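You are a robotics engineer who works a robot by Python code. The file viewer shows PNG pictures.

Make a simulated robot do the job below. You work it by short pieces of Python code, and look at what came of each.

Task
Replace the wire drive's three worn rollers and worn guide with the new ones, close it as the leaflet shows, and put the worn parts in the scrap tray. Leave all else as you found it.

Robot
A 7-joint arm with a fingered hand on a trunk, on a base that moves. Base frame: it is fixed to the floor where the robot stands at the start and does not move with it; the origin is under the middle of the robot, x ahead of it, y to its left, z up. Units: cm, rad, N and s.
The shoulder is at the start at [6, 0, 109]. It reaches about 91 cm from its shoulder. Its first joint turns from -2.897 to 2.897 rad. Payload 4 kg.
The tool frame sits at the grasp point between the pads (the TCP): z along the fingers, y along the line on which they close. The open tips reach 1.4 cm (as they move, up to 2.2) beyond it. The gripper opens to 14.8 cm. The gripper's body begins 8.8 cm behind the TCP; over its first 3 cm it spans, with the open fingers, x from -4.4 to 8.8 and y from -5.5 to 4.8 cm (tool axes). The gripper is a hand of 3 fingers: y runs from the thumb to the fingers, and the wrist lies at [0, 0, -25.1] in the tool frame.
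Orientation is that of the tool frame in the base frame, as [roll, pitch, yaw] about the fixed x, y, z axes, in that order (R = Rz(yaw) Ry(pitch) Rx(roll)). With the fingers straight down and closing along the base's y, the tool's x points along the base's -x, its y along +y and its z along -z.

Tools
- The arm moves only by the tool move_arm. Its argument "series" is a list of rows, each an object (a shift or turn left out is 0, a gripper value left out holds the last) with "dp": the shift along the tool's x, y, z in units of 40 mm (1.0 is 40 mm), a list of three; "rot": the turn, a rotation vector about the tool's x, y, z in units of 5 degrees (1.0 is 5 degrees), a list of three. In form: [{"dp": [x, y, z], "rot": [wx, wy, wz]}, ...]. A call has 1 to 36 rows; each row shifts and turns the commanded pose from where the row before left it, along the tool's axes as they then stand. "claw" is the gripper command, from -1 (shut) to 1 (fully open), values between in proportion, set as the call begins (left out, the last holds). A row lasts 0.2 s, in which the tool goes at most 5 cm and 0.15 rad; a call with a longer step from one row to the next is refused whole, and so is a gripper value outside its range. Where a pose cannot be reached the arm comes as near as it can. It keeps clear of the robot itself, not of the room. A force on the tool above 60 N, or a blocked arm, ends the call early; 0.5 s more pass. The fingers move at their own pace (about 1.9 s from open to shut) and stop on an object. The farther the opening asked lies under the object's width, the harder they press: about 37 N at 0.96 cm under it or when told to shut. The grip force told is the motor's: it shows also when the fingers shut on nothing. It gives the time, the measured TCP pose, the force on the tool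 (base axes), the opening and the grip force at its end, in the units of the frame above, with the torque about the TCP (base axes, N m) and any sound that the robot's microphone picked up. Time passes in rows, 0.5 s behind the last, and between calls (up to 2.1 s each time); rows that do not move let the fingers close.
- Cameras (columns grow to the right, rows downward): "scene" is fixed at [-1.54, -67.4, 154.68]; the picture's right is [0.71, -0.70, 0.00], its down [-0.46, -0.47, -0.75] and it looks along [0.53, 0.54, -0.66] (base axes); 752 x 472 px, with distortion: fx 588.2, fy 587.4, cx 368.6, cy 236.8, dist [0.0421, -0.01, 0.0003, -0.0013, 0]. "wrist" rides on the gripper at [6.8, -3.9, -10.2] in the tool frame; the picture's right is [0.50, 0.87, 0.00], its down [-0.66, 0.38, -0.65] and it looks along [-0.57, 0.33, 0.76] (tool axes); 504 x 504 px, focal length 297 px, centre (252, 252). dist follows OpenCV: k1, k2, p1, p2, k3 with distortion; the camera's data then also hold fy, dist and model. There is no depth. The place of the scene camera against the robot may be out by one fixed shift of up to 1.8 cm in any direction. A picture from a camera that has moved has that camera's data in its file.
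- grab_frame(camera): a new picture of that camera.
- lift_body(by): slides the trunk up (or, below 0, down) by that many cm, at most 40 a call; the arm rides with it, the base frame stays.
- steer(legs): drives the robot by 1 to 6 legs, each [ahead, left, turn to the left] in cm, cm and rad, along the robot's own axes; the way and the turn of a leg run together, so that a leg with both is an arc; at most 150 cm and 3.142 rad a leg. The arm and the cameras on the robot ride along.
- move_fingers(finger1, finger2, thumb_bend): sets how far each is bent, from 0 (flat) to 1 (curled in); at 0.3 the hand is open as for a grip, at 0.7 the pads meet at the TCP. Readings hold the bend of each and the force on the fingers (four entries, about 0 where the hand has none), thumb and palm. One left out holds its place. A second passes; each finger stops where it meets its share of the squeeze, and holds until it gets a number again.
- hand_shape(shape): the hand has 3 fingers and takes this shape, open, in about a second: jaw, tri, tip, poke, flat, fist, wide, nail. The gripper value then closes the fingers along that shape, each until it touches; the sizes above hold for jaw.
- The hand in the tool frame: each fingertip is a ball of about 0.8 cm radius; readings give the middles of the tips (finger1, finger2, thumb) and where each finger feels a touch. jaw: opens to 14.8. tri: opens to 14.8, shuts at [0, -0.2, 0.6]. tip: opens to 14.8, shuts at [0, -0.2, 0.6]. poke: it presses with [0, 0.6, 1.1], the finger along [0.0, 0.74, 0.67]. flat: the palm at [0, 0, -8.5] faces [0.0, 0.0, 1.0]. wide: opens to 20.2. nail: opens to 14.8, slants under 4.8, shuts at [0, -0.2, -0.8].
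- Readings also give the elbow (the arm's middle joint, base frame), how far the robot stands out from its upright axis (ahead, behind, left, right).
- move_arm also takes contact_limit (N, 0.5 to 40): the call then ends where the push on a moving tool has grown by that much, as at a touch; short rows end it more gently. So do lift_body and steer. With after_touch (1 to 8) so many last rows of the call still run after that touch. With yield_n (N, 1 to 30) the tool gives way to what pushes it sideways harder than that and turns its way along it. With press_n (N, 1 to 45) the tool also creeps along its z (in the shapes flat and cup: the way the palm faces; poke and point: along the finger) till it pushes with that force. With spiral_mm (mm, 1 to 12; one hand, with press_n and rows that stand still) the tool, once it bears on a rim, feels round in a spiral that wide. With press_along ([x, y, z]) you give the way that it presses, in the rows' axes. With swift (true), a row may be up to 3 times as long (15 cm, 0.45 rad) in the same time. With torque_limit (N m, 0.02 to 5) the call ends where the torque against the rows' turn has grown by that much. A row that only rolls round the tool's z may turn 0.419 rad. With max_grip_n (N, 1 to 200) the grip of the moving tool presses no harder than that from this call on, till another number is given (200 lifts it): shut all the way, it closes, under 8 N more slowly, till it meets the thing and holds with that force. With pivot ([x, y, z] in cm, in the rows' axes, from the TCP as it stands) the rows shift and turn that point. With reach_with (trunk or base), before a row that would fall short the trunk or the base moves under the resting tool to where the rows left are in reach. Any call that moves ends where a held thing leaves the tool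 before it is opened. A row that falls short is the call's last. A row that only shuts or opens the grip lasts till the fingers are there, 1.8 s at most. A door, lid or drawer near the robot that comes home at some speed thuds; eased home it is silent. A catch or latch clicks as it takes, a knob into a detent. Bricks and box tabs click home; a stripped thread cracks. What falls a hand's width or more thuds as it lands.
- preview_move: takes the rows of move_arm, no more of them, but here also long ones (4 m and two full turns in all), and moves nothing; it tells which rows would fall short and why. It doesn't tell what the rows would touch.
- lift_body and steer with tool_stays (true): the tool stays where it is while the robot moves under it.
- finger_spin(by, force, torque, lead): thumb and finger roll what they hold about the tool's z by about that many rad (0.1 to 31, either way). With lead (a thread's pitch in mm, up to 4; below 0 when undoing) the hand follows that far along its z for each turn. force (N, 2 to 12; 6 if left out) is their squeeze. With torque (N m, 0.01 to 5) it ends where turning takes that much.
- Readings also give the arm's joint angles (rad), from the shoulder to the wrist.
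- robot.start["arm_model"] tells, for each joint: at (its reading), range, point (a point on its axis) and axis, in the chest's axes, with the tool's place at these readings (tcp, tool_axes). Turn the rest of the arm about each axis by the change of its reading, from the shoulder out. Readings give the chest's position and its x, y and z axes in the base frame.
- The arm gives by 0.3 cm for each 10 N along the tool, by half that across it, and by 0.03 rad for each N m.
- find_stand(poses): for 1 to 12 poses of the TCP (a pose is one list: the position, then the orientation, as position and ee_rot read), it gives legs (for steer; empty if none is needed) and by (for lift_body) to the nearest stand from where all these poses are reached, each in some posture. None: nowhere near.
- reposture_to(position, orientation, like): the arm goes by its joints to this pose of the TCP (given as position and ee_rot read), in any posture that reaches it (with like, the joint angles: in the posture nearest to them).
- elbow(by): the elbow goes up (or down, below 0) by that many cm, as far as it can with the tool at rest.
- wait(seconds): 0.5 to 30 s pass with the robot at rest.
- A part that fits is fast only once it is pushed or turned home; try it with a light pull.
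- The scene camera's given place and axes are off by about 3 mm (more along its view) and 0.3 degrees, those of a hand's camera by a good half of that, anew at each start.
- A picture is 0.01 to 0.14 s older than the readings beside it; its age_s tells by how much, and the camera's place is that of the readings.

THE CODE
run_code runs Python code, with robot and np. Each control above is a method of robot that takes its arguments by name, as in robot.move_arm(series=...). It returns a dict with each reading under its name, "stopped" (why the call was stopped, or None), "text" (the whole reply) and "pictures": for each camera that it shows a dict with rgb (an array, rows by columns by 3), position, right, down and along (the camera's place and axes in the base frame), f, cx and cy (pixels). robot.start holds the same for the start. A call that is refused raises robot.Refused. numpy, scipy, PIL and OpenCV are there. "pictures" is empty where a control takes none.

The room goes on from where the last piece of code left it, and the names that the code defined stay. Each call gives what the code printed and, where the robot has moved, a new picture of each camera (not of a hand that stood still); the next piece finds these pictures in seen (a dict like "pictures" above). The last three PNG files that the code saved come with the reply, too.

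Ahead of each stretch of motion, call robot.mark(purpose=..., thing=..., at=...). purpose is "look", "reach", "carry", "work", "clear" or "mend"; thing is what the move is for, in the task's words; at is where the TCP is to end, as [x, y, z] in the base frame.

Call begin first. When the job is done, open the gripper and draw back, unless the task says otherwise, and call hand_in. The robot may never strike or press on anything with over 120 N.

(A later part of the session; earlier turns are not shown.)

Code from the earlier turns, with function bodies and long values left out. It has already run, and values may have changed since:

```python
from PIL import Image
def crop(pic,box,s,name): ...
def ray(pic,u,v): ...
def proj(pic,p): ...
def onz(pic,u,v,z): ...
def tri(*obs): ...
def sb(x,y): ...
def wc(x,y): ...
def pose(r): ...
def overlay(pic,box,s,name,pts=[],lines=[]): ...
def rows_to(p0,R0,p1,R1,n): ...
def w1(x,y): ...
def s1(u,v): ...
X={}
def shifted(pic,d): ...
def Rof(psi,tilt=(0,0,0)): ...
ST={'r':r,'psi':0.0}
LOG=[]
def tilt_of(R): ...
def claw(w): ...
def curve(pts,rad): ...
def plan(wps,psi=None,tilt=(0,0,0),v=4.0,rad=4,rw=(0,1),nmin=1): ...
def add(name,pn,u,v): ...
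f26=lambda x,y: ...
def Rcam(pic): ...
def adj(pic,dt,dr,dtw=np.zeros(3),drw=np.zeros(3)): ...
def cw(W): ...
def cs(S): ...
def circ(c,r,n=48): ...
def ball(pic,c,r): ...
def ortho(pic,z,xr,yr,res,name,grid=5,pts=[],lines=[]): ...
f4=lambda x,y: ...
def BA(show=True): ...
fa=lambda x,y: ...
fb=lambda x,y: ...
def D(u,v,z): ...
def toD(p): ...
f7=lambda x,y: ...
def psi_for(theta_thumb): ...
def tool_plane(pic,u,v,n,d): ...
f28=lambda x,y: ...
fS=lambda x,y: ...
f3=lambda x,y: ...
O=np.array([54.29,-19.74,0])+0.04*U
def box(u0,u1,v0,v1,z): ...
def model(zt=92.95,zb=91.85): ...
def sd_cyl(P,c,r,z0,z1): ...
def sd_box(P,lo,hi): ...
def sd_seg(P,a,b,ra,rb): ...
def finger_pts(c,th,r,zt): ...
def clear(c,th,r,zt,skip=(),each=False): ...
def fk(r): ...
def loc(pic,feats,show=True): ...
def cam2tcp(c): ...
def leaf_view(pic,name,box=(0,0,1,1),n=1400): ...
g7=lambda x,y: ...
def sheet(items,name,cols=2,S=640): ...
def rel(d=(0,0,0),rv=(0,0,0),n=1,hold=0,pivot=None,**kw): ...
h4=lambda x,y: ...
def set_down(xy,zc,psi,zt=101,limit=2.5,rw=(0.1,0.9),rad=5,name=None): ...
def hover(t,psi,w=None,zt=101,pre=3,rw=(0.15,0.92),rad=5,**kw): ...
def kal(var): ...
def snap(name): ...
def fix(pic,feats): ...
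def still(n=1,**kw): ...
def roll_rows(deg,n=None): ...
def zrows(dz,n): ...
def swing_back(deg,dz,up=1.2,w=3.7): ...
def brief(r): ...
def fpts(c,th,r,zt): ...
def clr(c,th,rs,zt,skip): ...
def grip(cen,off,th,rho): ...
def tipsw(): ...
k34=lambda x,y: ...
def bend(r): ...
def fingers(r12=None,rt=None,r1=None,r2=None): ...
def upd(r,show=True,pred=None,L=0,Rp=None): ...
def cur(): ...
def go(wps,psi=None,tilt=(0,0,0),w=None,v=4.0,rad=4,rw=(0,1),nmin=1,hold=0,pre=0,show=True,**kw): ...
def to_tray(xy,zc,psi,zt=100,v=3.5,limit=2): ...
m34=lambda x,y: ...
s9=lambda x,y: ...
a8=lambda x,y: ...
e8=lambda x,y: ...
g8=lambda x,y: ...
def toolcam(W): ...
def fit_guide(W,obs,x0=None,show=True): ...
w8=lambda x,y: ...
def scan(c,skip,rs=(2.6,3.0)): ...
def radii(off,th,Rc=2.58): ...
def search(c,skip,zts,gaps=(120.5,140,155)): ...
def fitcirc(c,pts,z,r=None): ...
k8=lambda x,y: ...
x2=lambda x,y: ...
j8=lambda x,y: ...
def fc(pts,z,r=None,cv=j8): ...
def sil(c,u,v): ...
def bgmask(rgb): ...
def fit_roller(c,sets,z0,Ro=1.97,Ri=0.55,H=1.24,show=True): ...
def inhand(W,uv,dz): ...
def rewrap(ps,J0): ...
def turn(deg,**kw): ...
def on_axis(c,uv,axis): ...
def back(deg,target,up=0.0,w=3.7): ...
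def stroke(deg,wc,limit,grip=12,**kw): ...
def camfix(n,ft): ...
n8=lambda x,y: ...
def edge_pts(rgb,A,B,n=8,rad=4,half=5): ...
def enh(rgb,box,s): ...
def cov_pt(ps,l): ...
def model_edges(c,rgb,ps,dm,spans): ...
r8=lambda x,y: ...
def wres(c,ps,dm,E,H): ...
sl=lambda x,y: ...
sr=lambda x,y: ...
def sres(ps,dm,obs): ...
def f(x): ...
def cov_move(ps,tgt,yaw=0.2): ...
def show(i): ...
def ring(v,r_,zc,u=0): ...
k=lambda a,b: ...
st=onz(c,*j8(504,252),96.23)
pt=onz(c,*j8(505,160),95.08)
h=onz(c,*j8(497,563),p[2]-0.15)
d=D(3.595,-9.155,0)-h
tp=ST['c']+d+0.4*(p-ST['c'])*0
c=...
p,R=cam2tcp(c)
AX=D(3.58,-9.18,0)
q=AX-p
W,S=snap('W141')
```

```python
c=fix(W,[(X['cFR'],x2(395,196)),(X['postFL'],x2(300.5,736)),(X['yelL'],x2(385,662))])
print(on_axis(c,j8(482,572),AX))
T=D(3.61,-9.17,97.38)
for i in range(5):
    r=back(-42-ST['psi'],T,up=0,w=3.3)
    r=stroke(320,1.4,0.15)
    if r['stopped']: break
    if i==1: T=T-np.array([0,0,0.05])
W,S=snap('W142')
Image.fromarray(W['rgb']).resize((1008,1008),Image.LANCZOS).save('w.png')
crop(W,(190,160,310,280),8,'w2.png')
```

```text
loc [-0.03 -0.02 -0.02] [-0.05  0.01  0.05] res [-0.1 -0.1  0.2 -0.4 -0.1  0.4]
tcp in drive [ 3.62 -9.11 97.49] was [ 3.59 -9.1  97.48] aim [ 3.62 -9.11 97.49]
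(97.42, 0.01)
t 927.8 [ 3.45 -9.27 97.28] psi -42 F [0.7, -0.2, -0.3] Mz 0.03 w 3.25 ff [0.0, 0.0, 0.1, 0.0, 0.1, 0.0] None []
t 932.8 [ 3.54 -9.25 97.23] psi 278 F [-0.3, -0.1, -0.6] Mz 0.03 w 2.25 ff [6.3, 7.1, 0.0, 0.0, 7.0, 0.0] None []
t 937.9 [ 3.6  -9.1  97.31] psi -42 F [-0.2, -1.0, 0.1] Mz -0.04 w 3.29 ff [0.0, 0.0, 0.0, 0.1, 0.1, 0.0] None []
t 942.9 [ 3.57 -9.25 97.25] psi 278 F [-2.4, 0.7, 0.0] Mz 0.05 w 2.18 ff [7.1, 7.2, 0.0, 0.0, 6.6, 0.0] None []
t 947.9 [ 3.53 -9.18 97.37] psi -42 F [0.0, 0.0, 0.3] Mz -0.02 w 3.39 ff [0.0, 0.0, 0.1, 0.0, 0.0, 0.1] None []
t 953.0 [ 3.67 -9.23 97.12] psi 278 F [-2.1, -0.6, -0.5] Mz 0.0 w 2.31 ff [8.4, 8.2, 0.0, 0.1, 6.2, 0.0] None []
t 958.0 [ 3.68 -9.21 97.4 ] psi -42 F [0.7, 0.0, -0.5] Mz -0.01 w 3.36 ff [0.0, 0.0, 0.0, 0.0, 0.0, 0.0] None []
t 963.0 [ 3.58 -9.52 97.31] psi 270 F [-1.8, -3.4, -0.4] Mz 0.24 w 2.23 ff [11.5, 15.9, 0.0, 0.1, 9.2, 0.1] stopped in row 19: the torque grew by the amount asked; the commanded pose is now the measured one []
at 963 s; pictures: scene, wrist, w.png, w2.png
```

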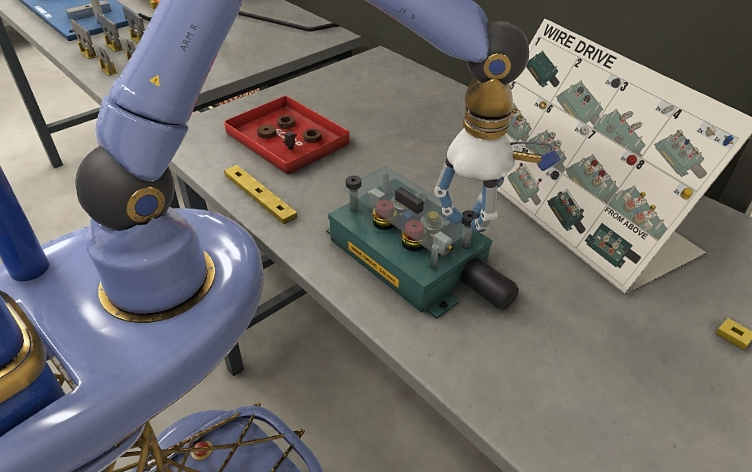

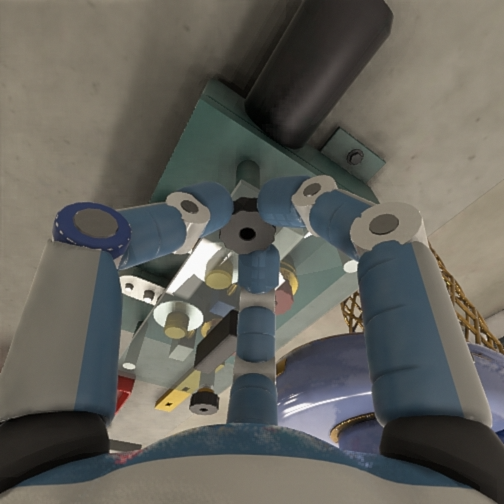

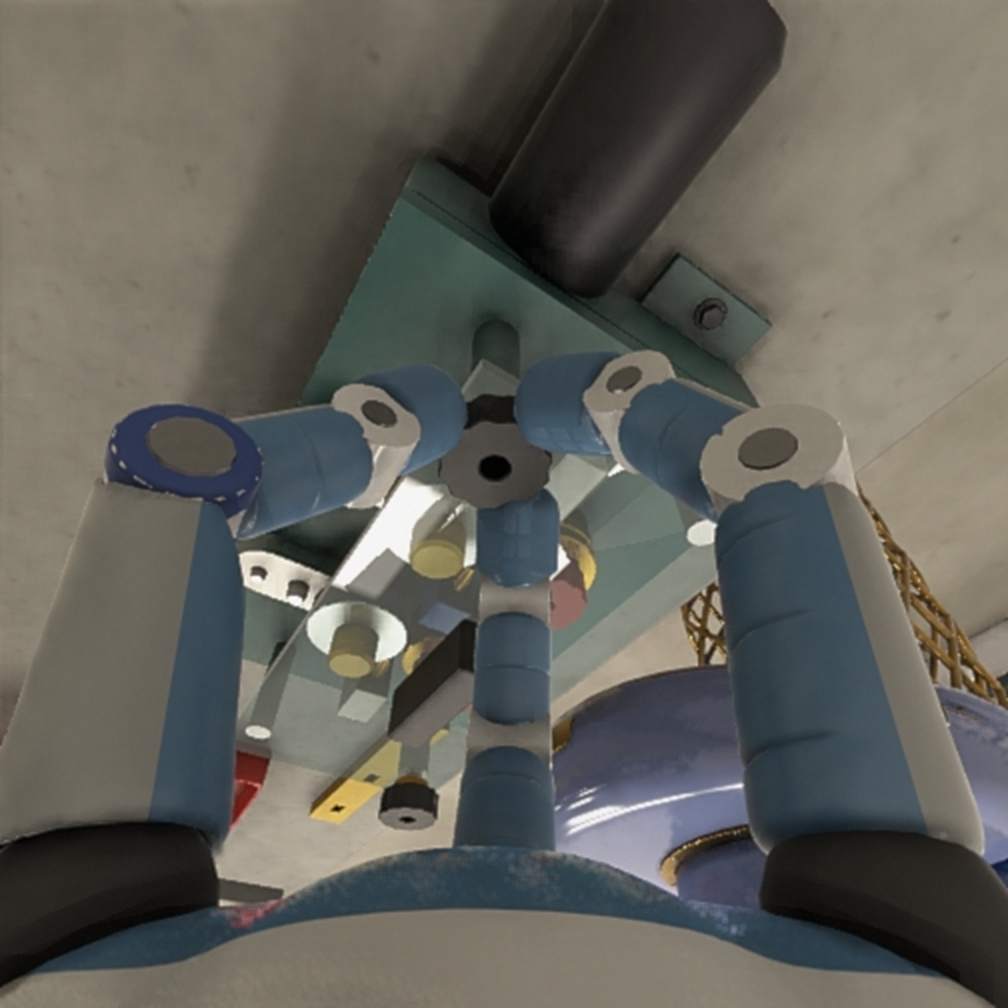

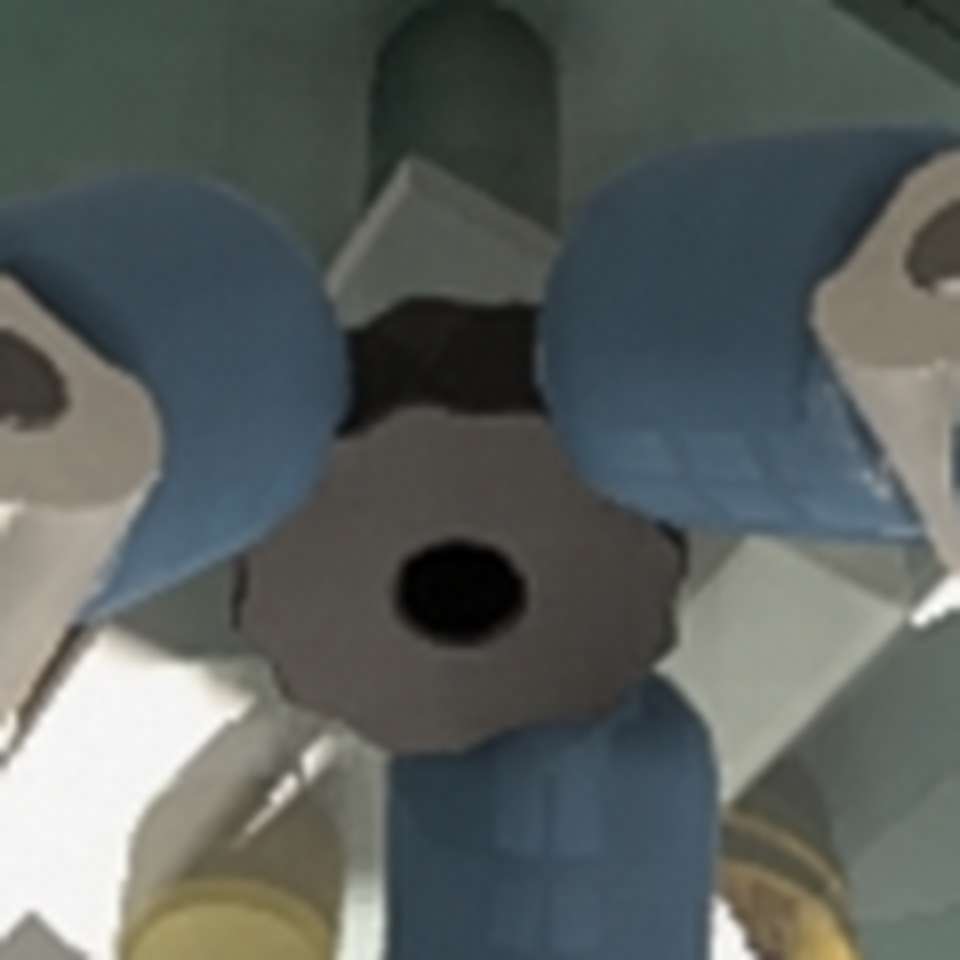

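```python
c=fix(W,[(X['cFR'],x2(398,198)),(X['postFL'],x2(258,732)),(X['yelL'],x2(350.5,662)),(X['postNR'],x2(701,533))])
print('R',on_axis(c,j8(461,592),AX),X['nutR'][2],'L',on_axis(c,x2(408,819),D(-3.62,9.2,0)),X['nutL'][2])
print('width',np.linalg.norm(onz(c,*j8(235,620),97.05)-onz(c,*j8(688,548),97.05)).round(3))
print(r['text'])
print(robot.start['position'],robot.start['ee_rot'])
```

```text
loc [-0.07 -0.05 -0.03] [ 0.02 -0.02  0.02] res [-0.1  0.5 -0.3 -0.4 -0.1  0.3  0.6 -0.5]
tcp in drive [ 3.64 -9.47 97.33] was [ 3.63 -9.47 97.33] aim [ 3.64 -9.47 97.33]
R (97.03, 0.07) 97.04101520664445 L (97.04, 0.06) 97.0520656873087
width 2.555
t: 963.0
position: [57.39, -29.5, 97.33]
ee_rot: [3.135, -0.001, -1.572]
force: [-1.8, -3.4, -0.4]
moment: [-0.01, 0.01, 0.24]
gripper_width: 2.23
finger_force: 11.8
shape: tip
bend: [0.67, 0.64, 0.64]
finger forces: [11.5, 15.9, 0.0, 0.1, 9.2, 0.1]
fingertips: [[1.36, 0.59, 0.51], [-1.39, 1.26, 0.47], [-0.05, -1.7, 0.5]]
touch: [[0.93, 0.41, 0.52], [-1.14, 0.96, 0.4], [-0.05, -1.19, 0.37]]
joint angles: [0.03, 0.555, -0.764, 1.721, 0.429, 1.047, 2.199]
elbow: [39.06, -6.47, 135.81]
joints allow a turn about the tool's z of: [1.222, -6.283]
trunk travel left (down, up): [-52.2, 6.8]
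robot x, y, heading: [13.23, -2.83, -0.001]
stands out: [50.6, 32.4, 30.5, 35.7]
chest position: [13.03, -3.08, 108.59]
chest axes: [[1.0, -0.0032, 0.0], [0.0032, 1.0, 0.0003], [0.0, -0.0003, 1.0]]
stopped in row 19: the torque grew by the amount asked; the commanded pose is now the measured one
[32.05, -23.18, 113.61] [-3.141, 0.0, 3.141]
at 963 s; pictures: none, as the robot has not moved
```

```python
p,R=cur();t=np.array([55.5,-28.5,114.0])
robot.mark(purpose='clear',thing='right cover nut',at=t.tolist())
r=go([[p[0],p[1],104],t],w=14.8,pre=2,v=3.0,rad=3)
W,S=snap('W143')
Image.fromarray(W['rgb']).resize((1008,1008),Image.LANCZOS).save('w.png')
Image.fromarray(S['rgb']).resize((1504,944),Image.LANCZOS).save('s.png')
s0=robot.start['pictures']['scene']['rgb']
im=Image.new('RGB',(1504,944));im.paste(Image.fromarray(s0).resize((1504,944),Image.LANCZOS));im.save('s0.png')
```

```text
t 967.5 p [55.66, -28.35, 114.16] psi 270.0 tilt [-0.1  0.1] F [0.3, 0.1, -0.2] M [-0.01, 0.0, 0.01] w 14.8 gf 0.1 ff [0.1, 0.1, 0.1, 0.0, 0.0, 0.0] 
  tips [[7.1, 4.05, 0.61], [-7.18, 4.08, 0.62], [-0.04, -8.16, 0.59]] bend [0.3, 0.3, 0.26] J [-0.049, 0.34, -0.862, 1.473, 0.255, 1.449, 2.323] stop None ["joints allow a turn about the tool's z of: [1.222, -5.585]"]
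  in drive [  1.74  -8.5  114.07]
at 967 s; pictures: scene, wrist, w.png, s.png, s0.png
```

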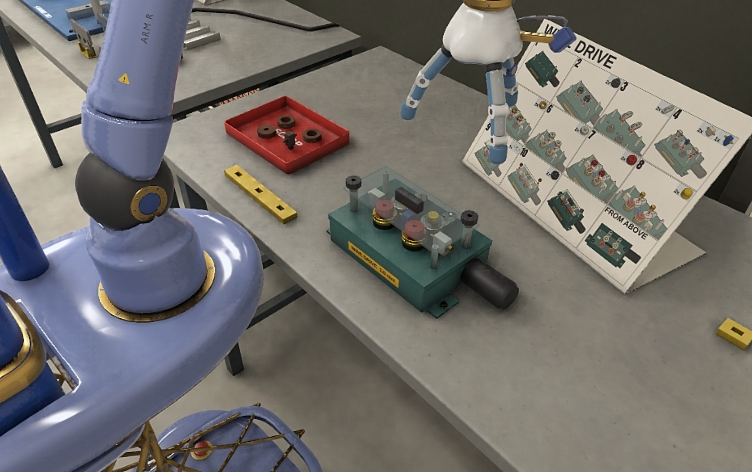

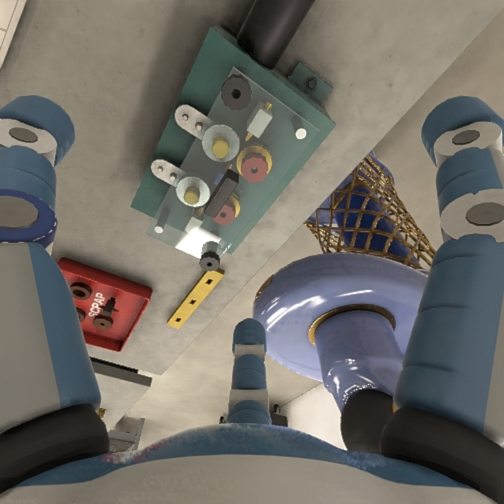

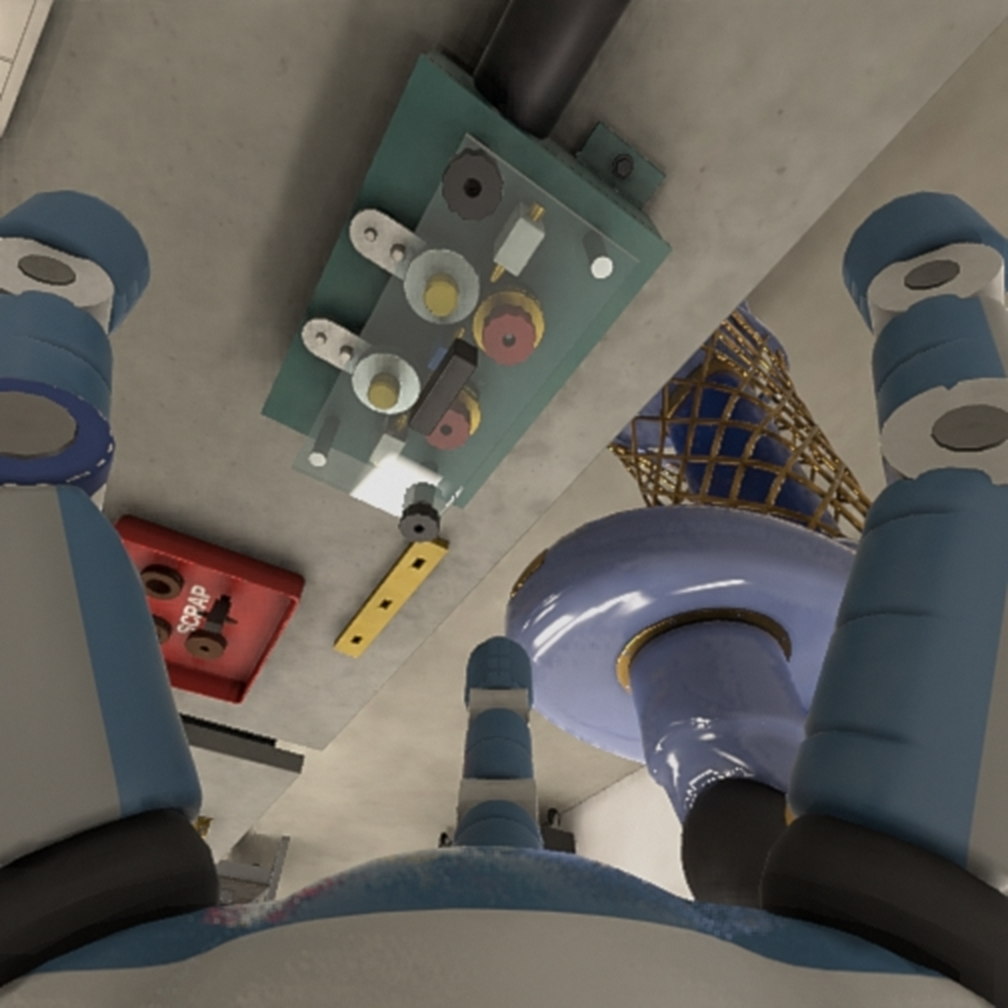

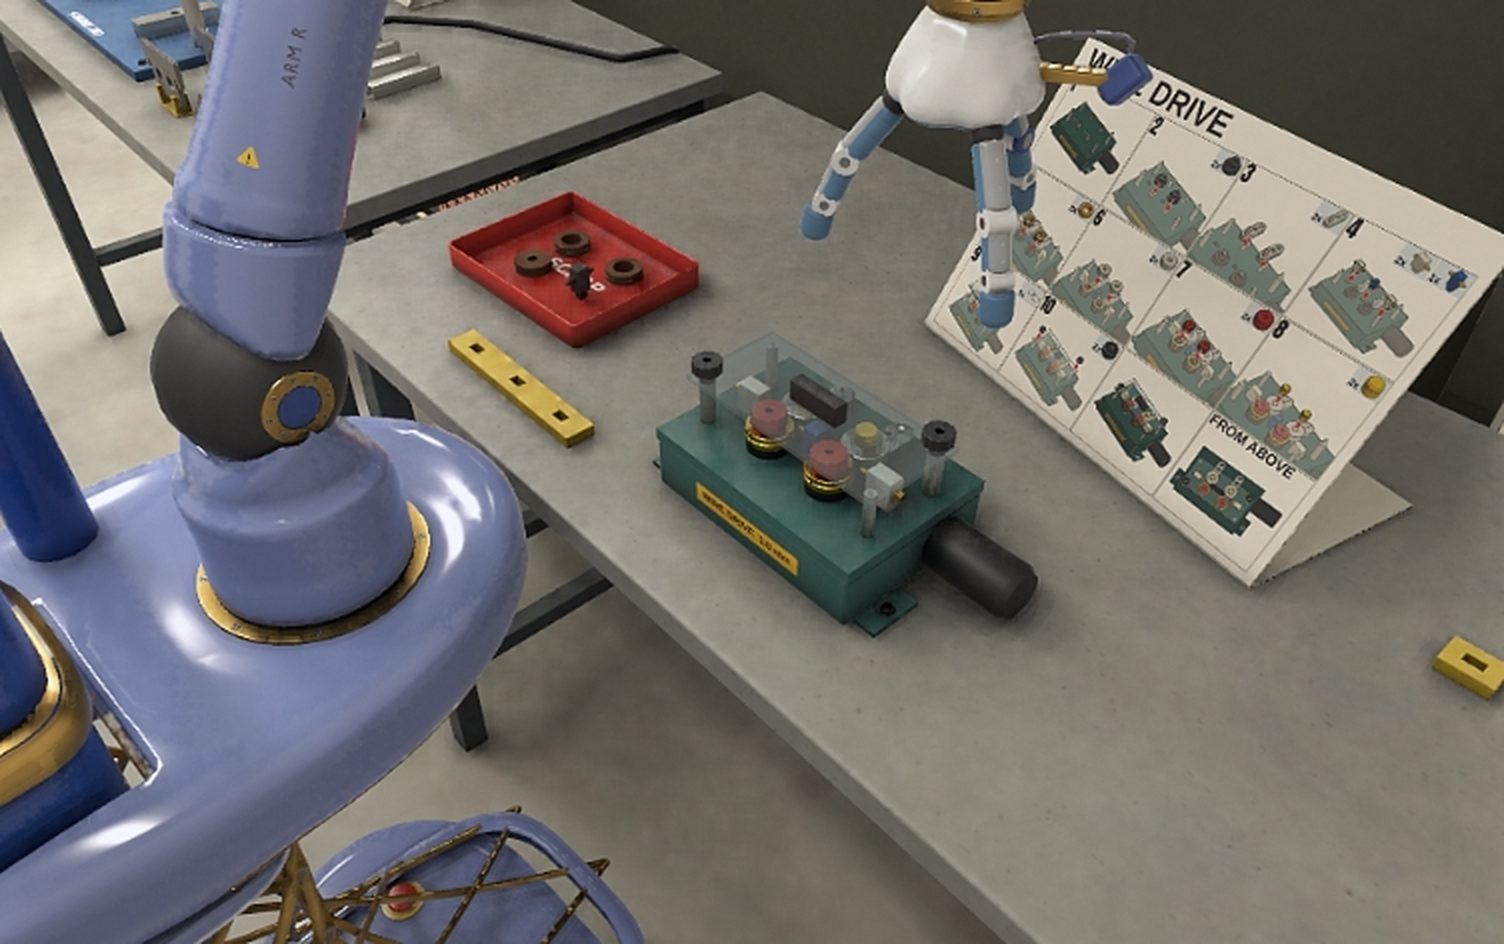

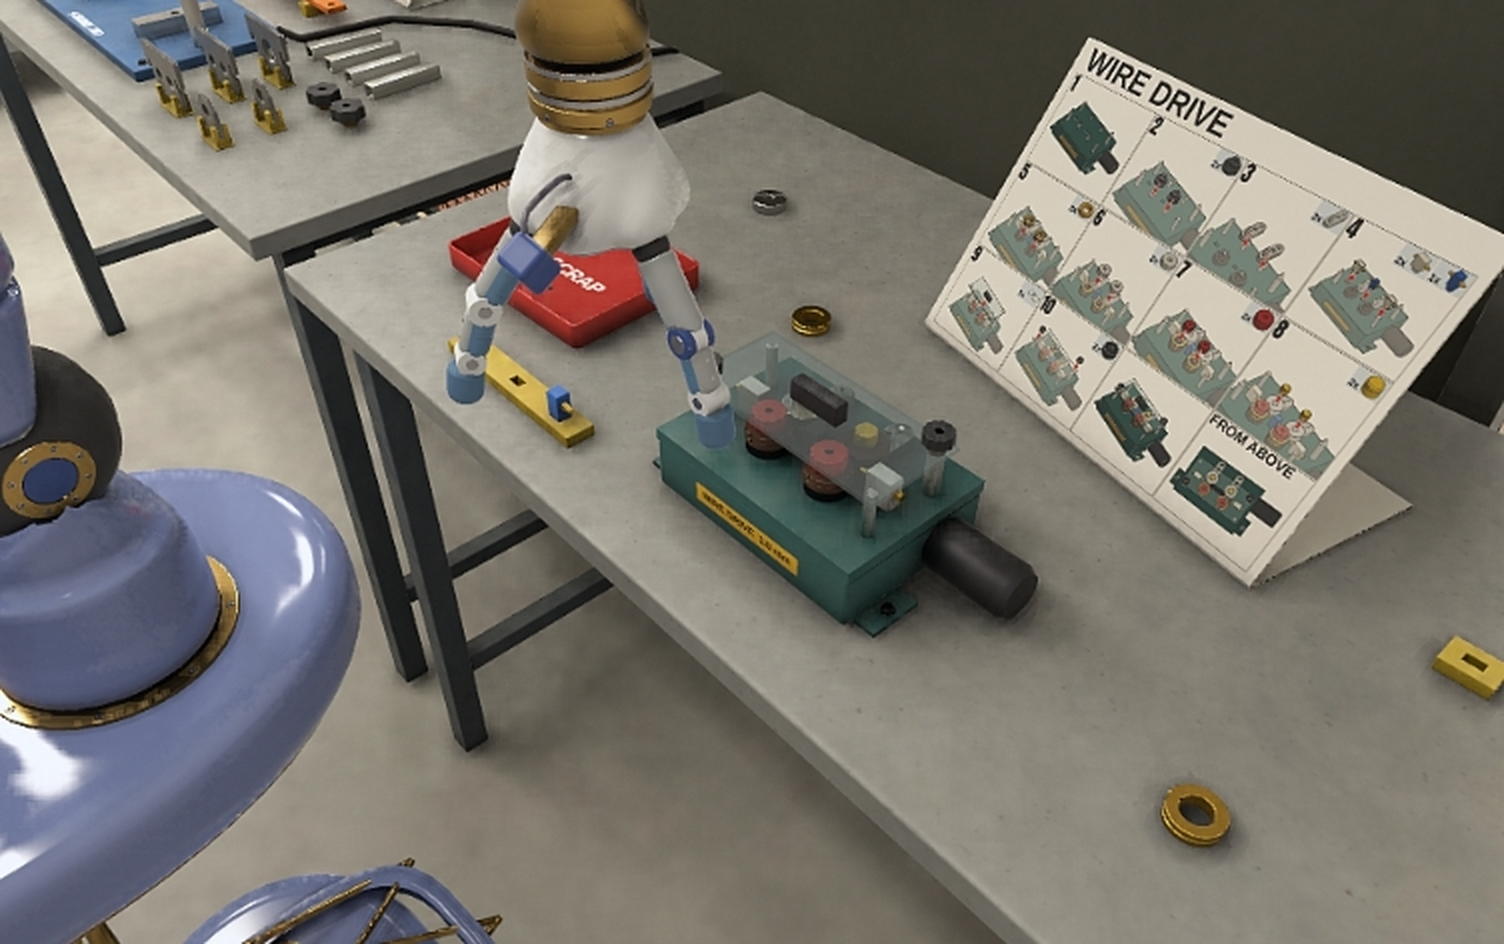

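```python
box=(320,155,510,300);im=Image.new('RGB',(2*950,725))
for i,a in enumerate([s0,S['rgb']]): im.paste(Image.fromarray(a).crop(box).resize((950,725),Image.LANCZOS),(950*i,0))
im.save('s.png')
crop(W,(125,20,345,280),4,'w.png')
crop(S,(535,180,660,285),8,'l.png')
```

```text
at 967 s; pictures: s.png, w.png, l.png
```

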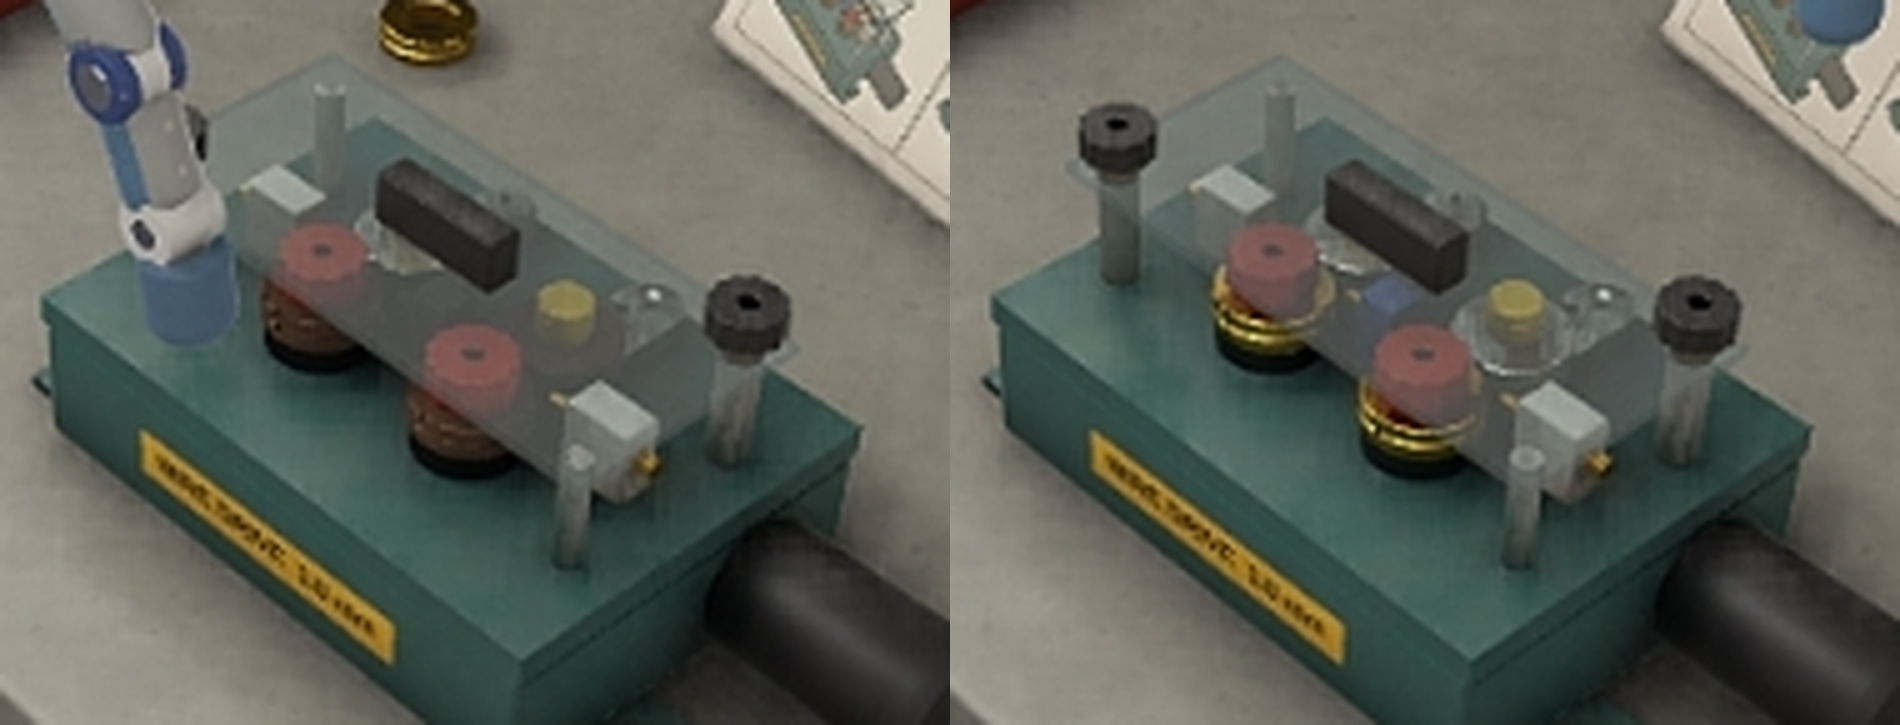

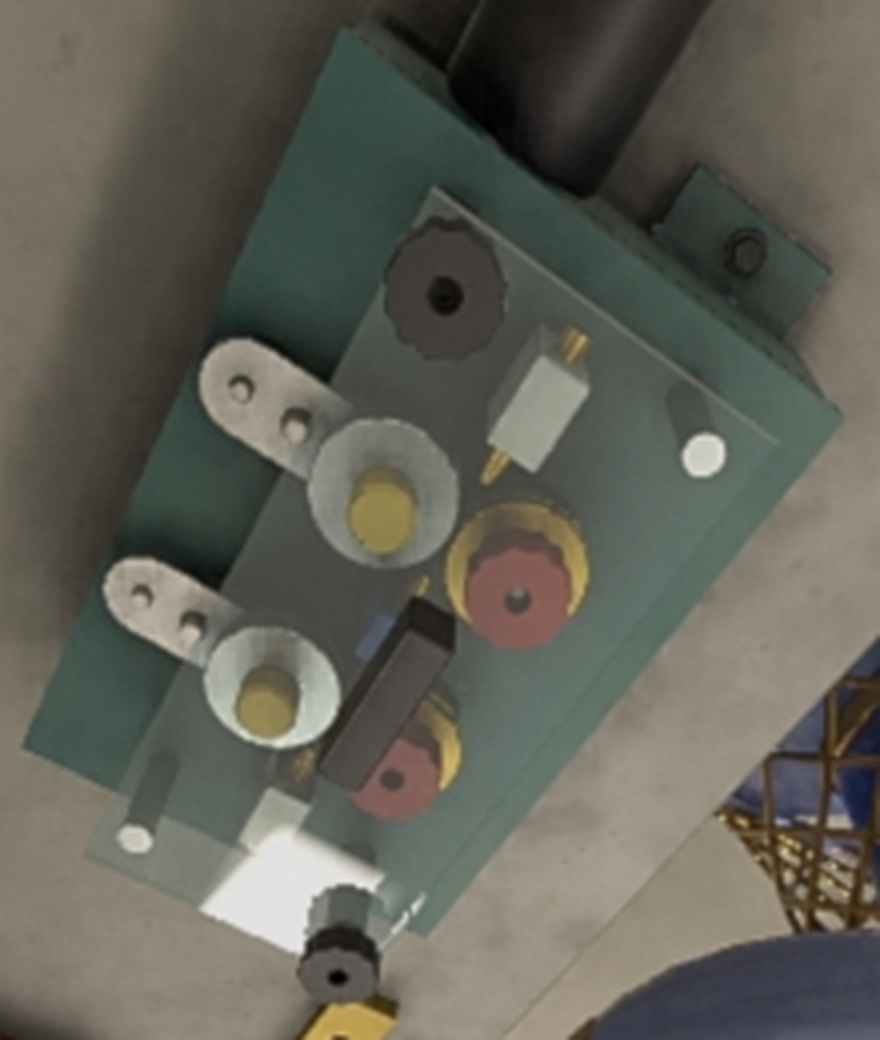

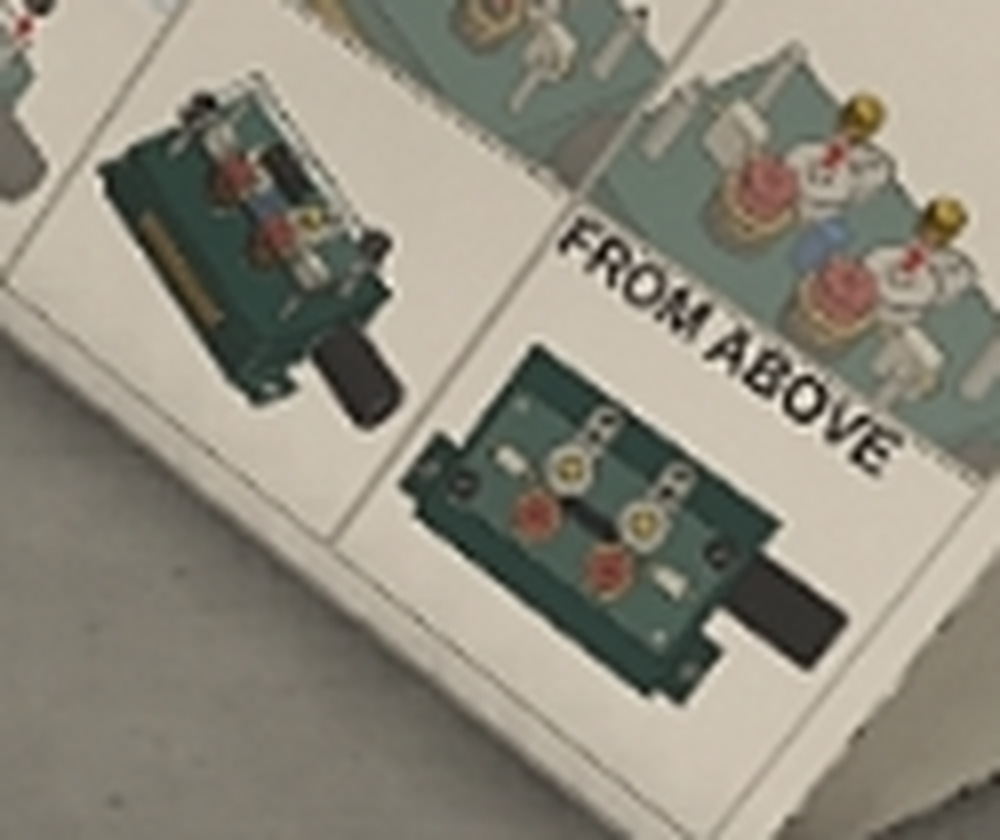

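Request:
hand_in()

```text
Handed in.
```

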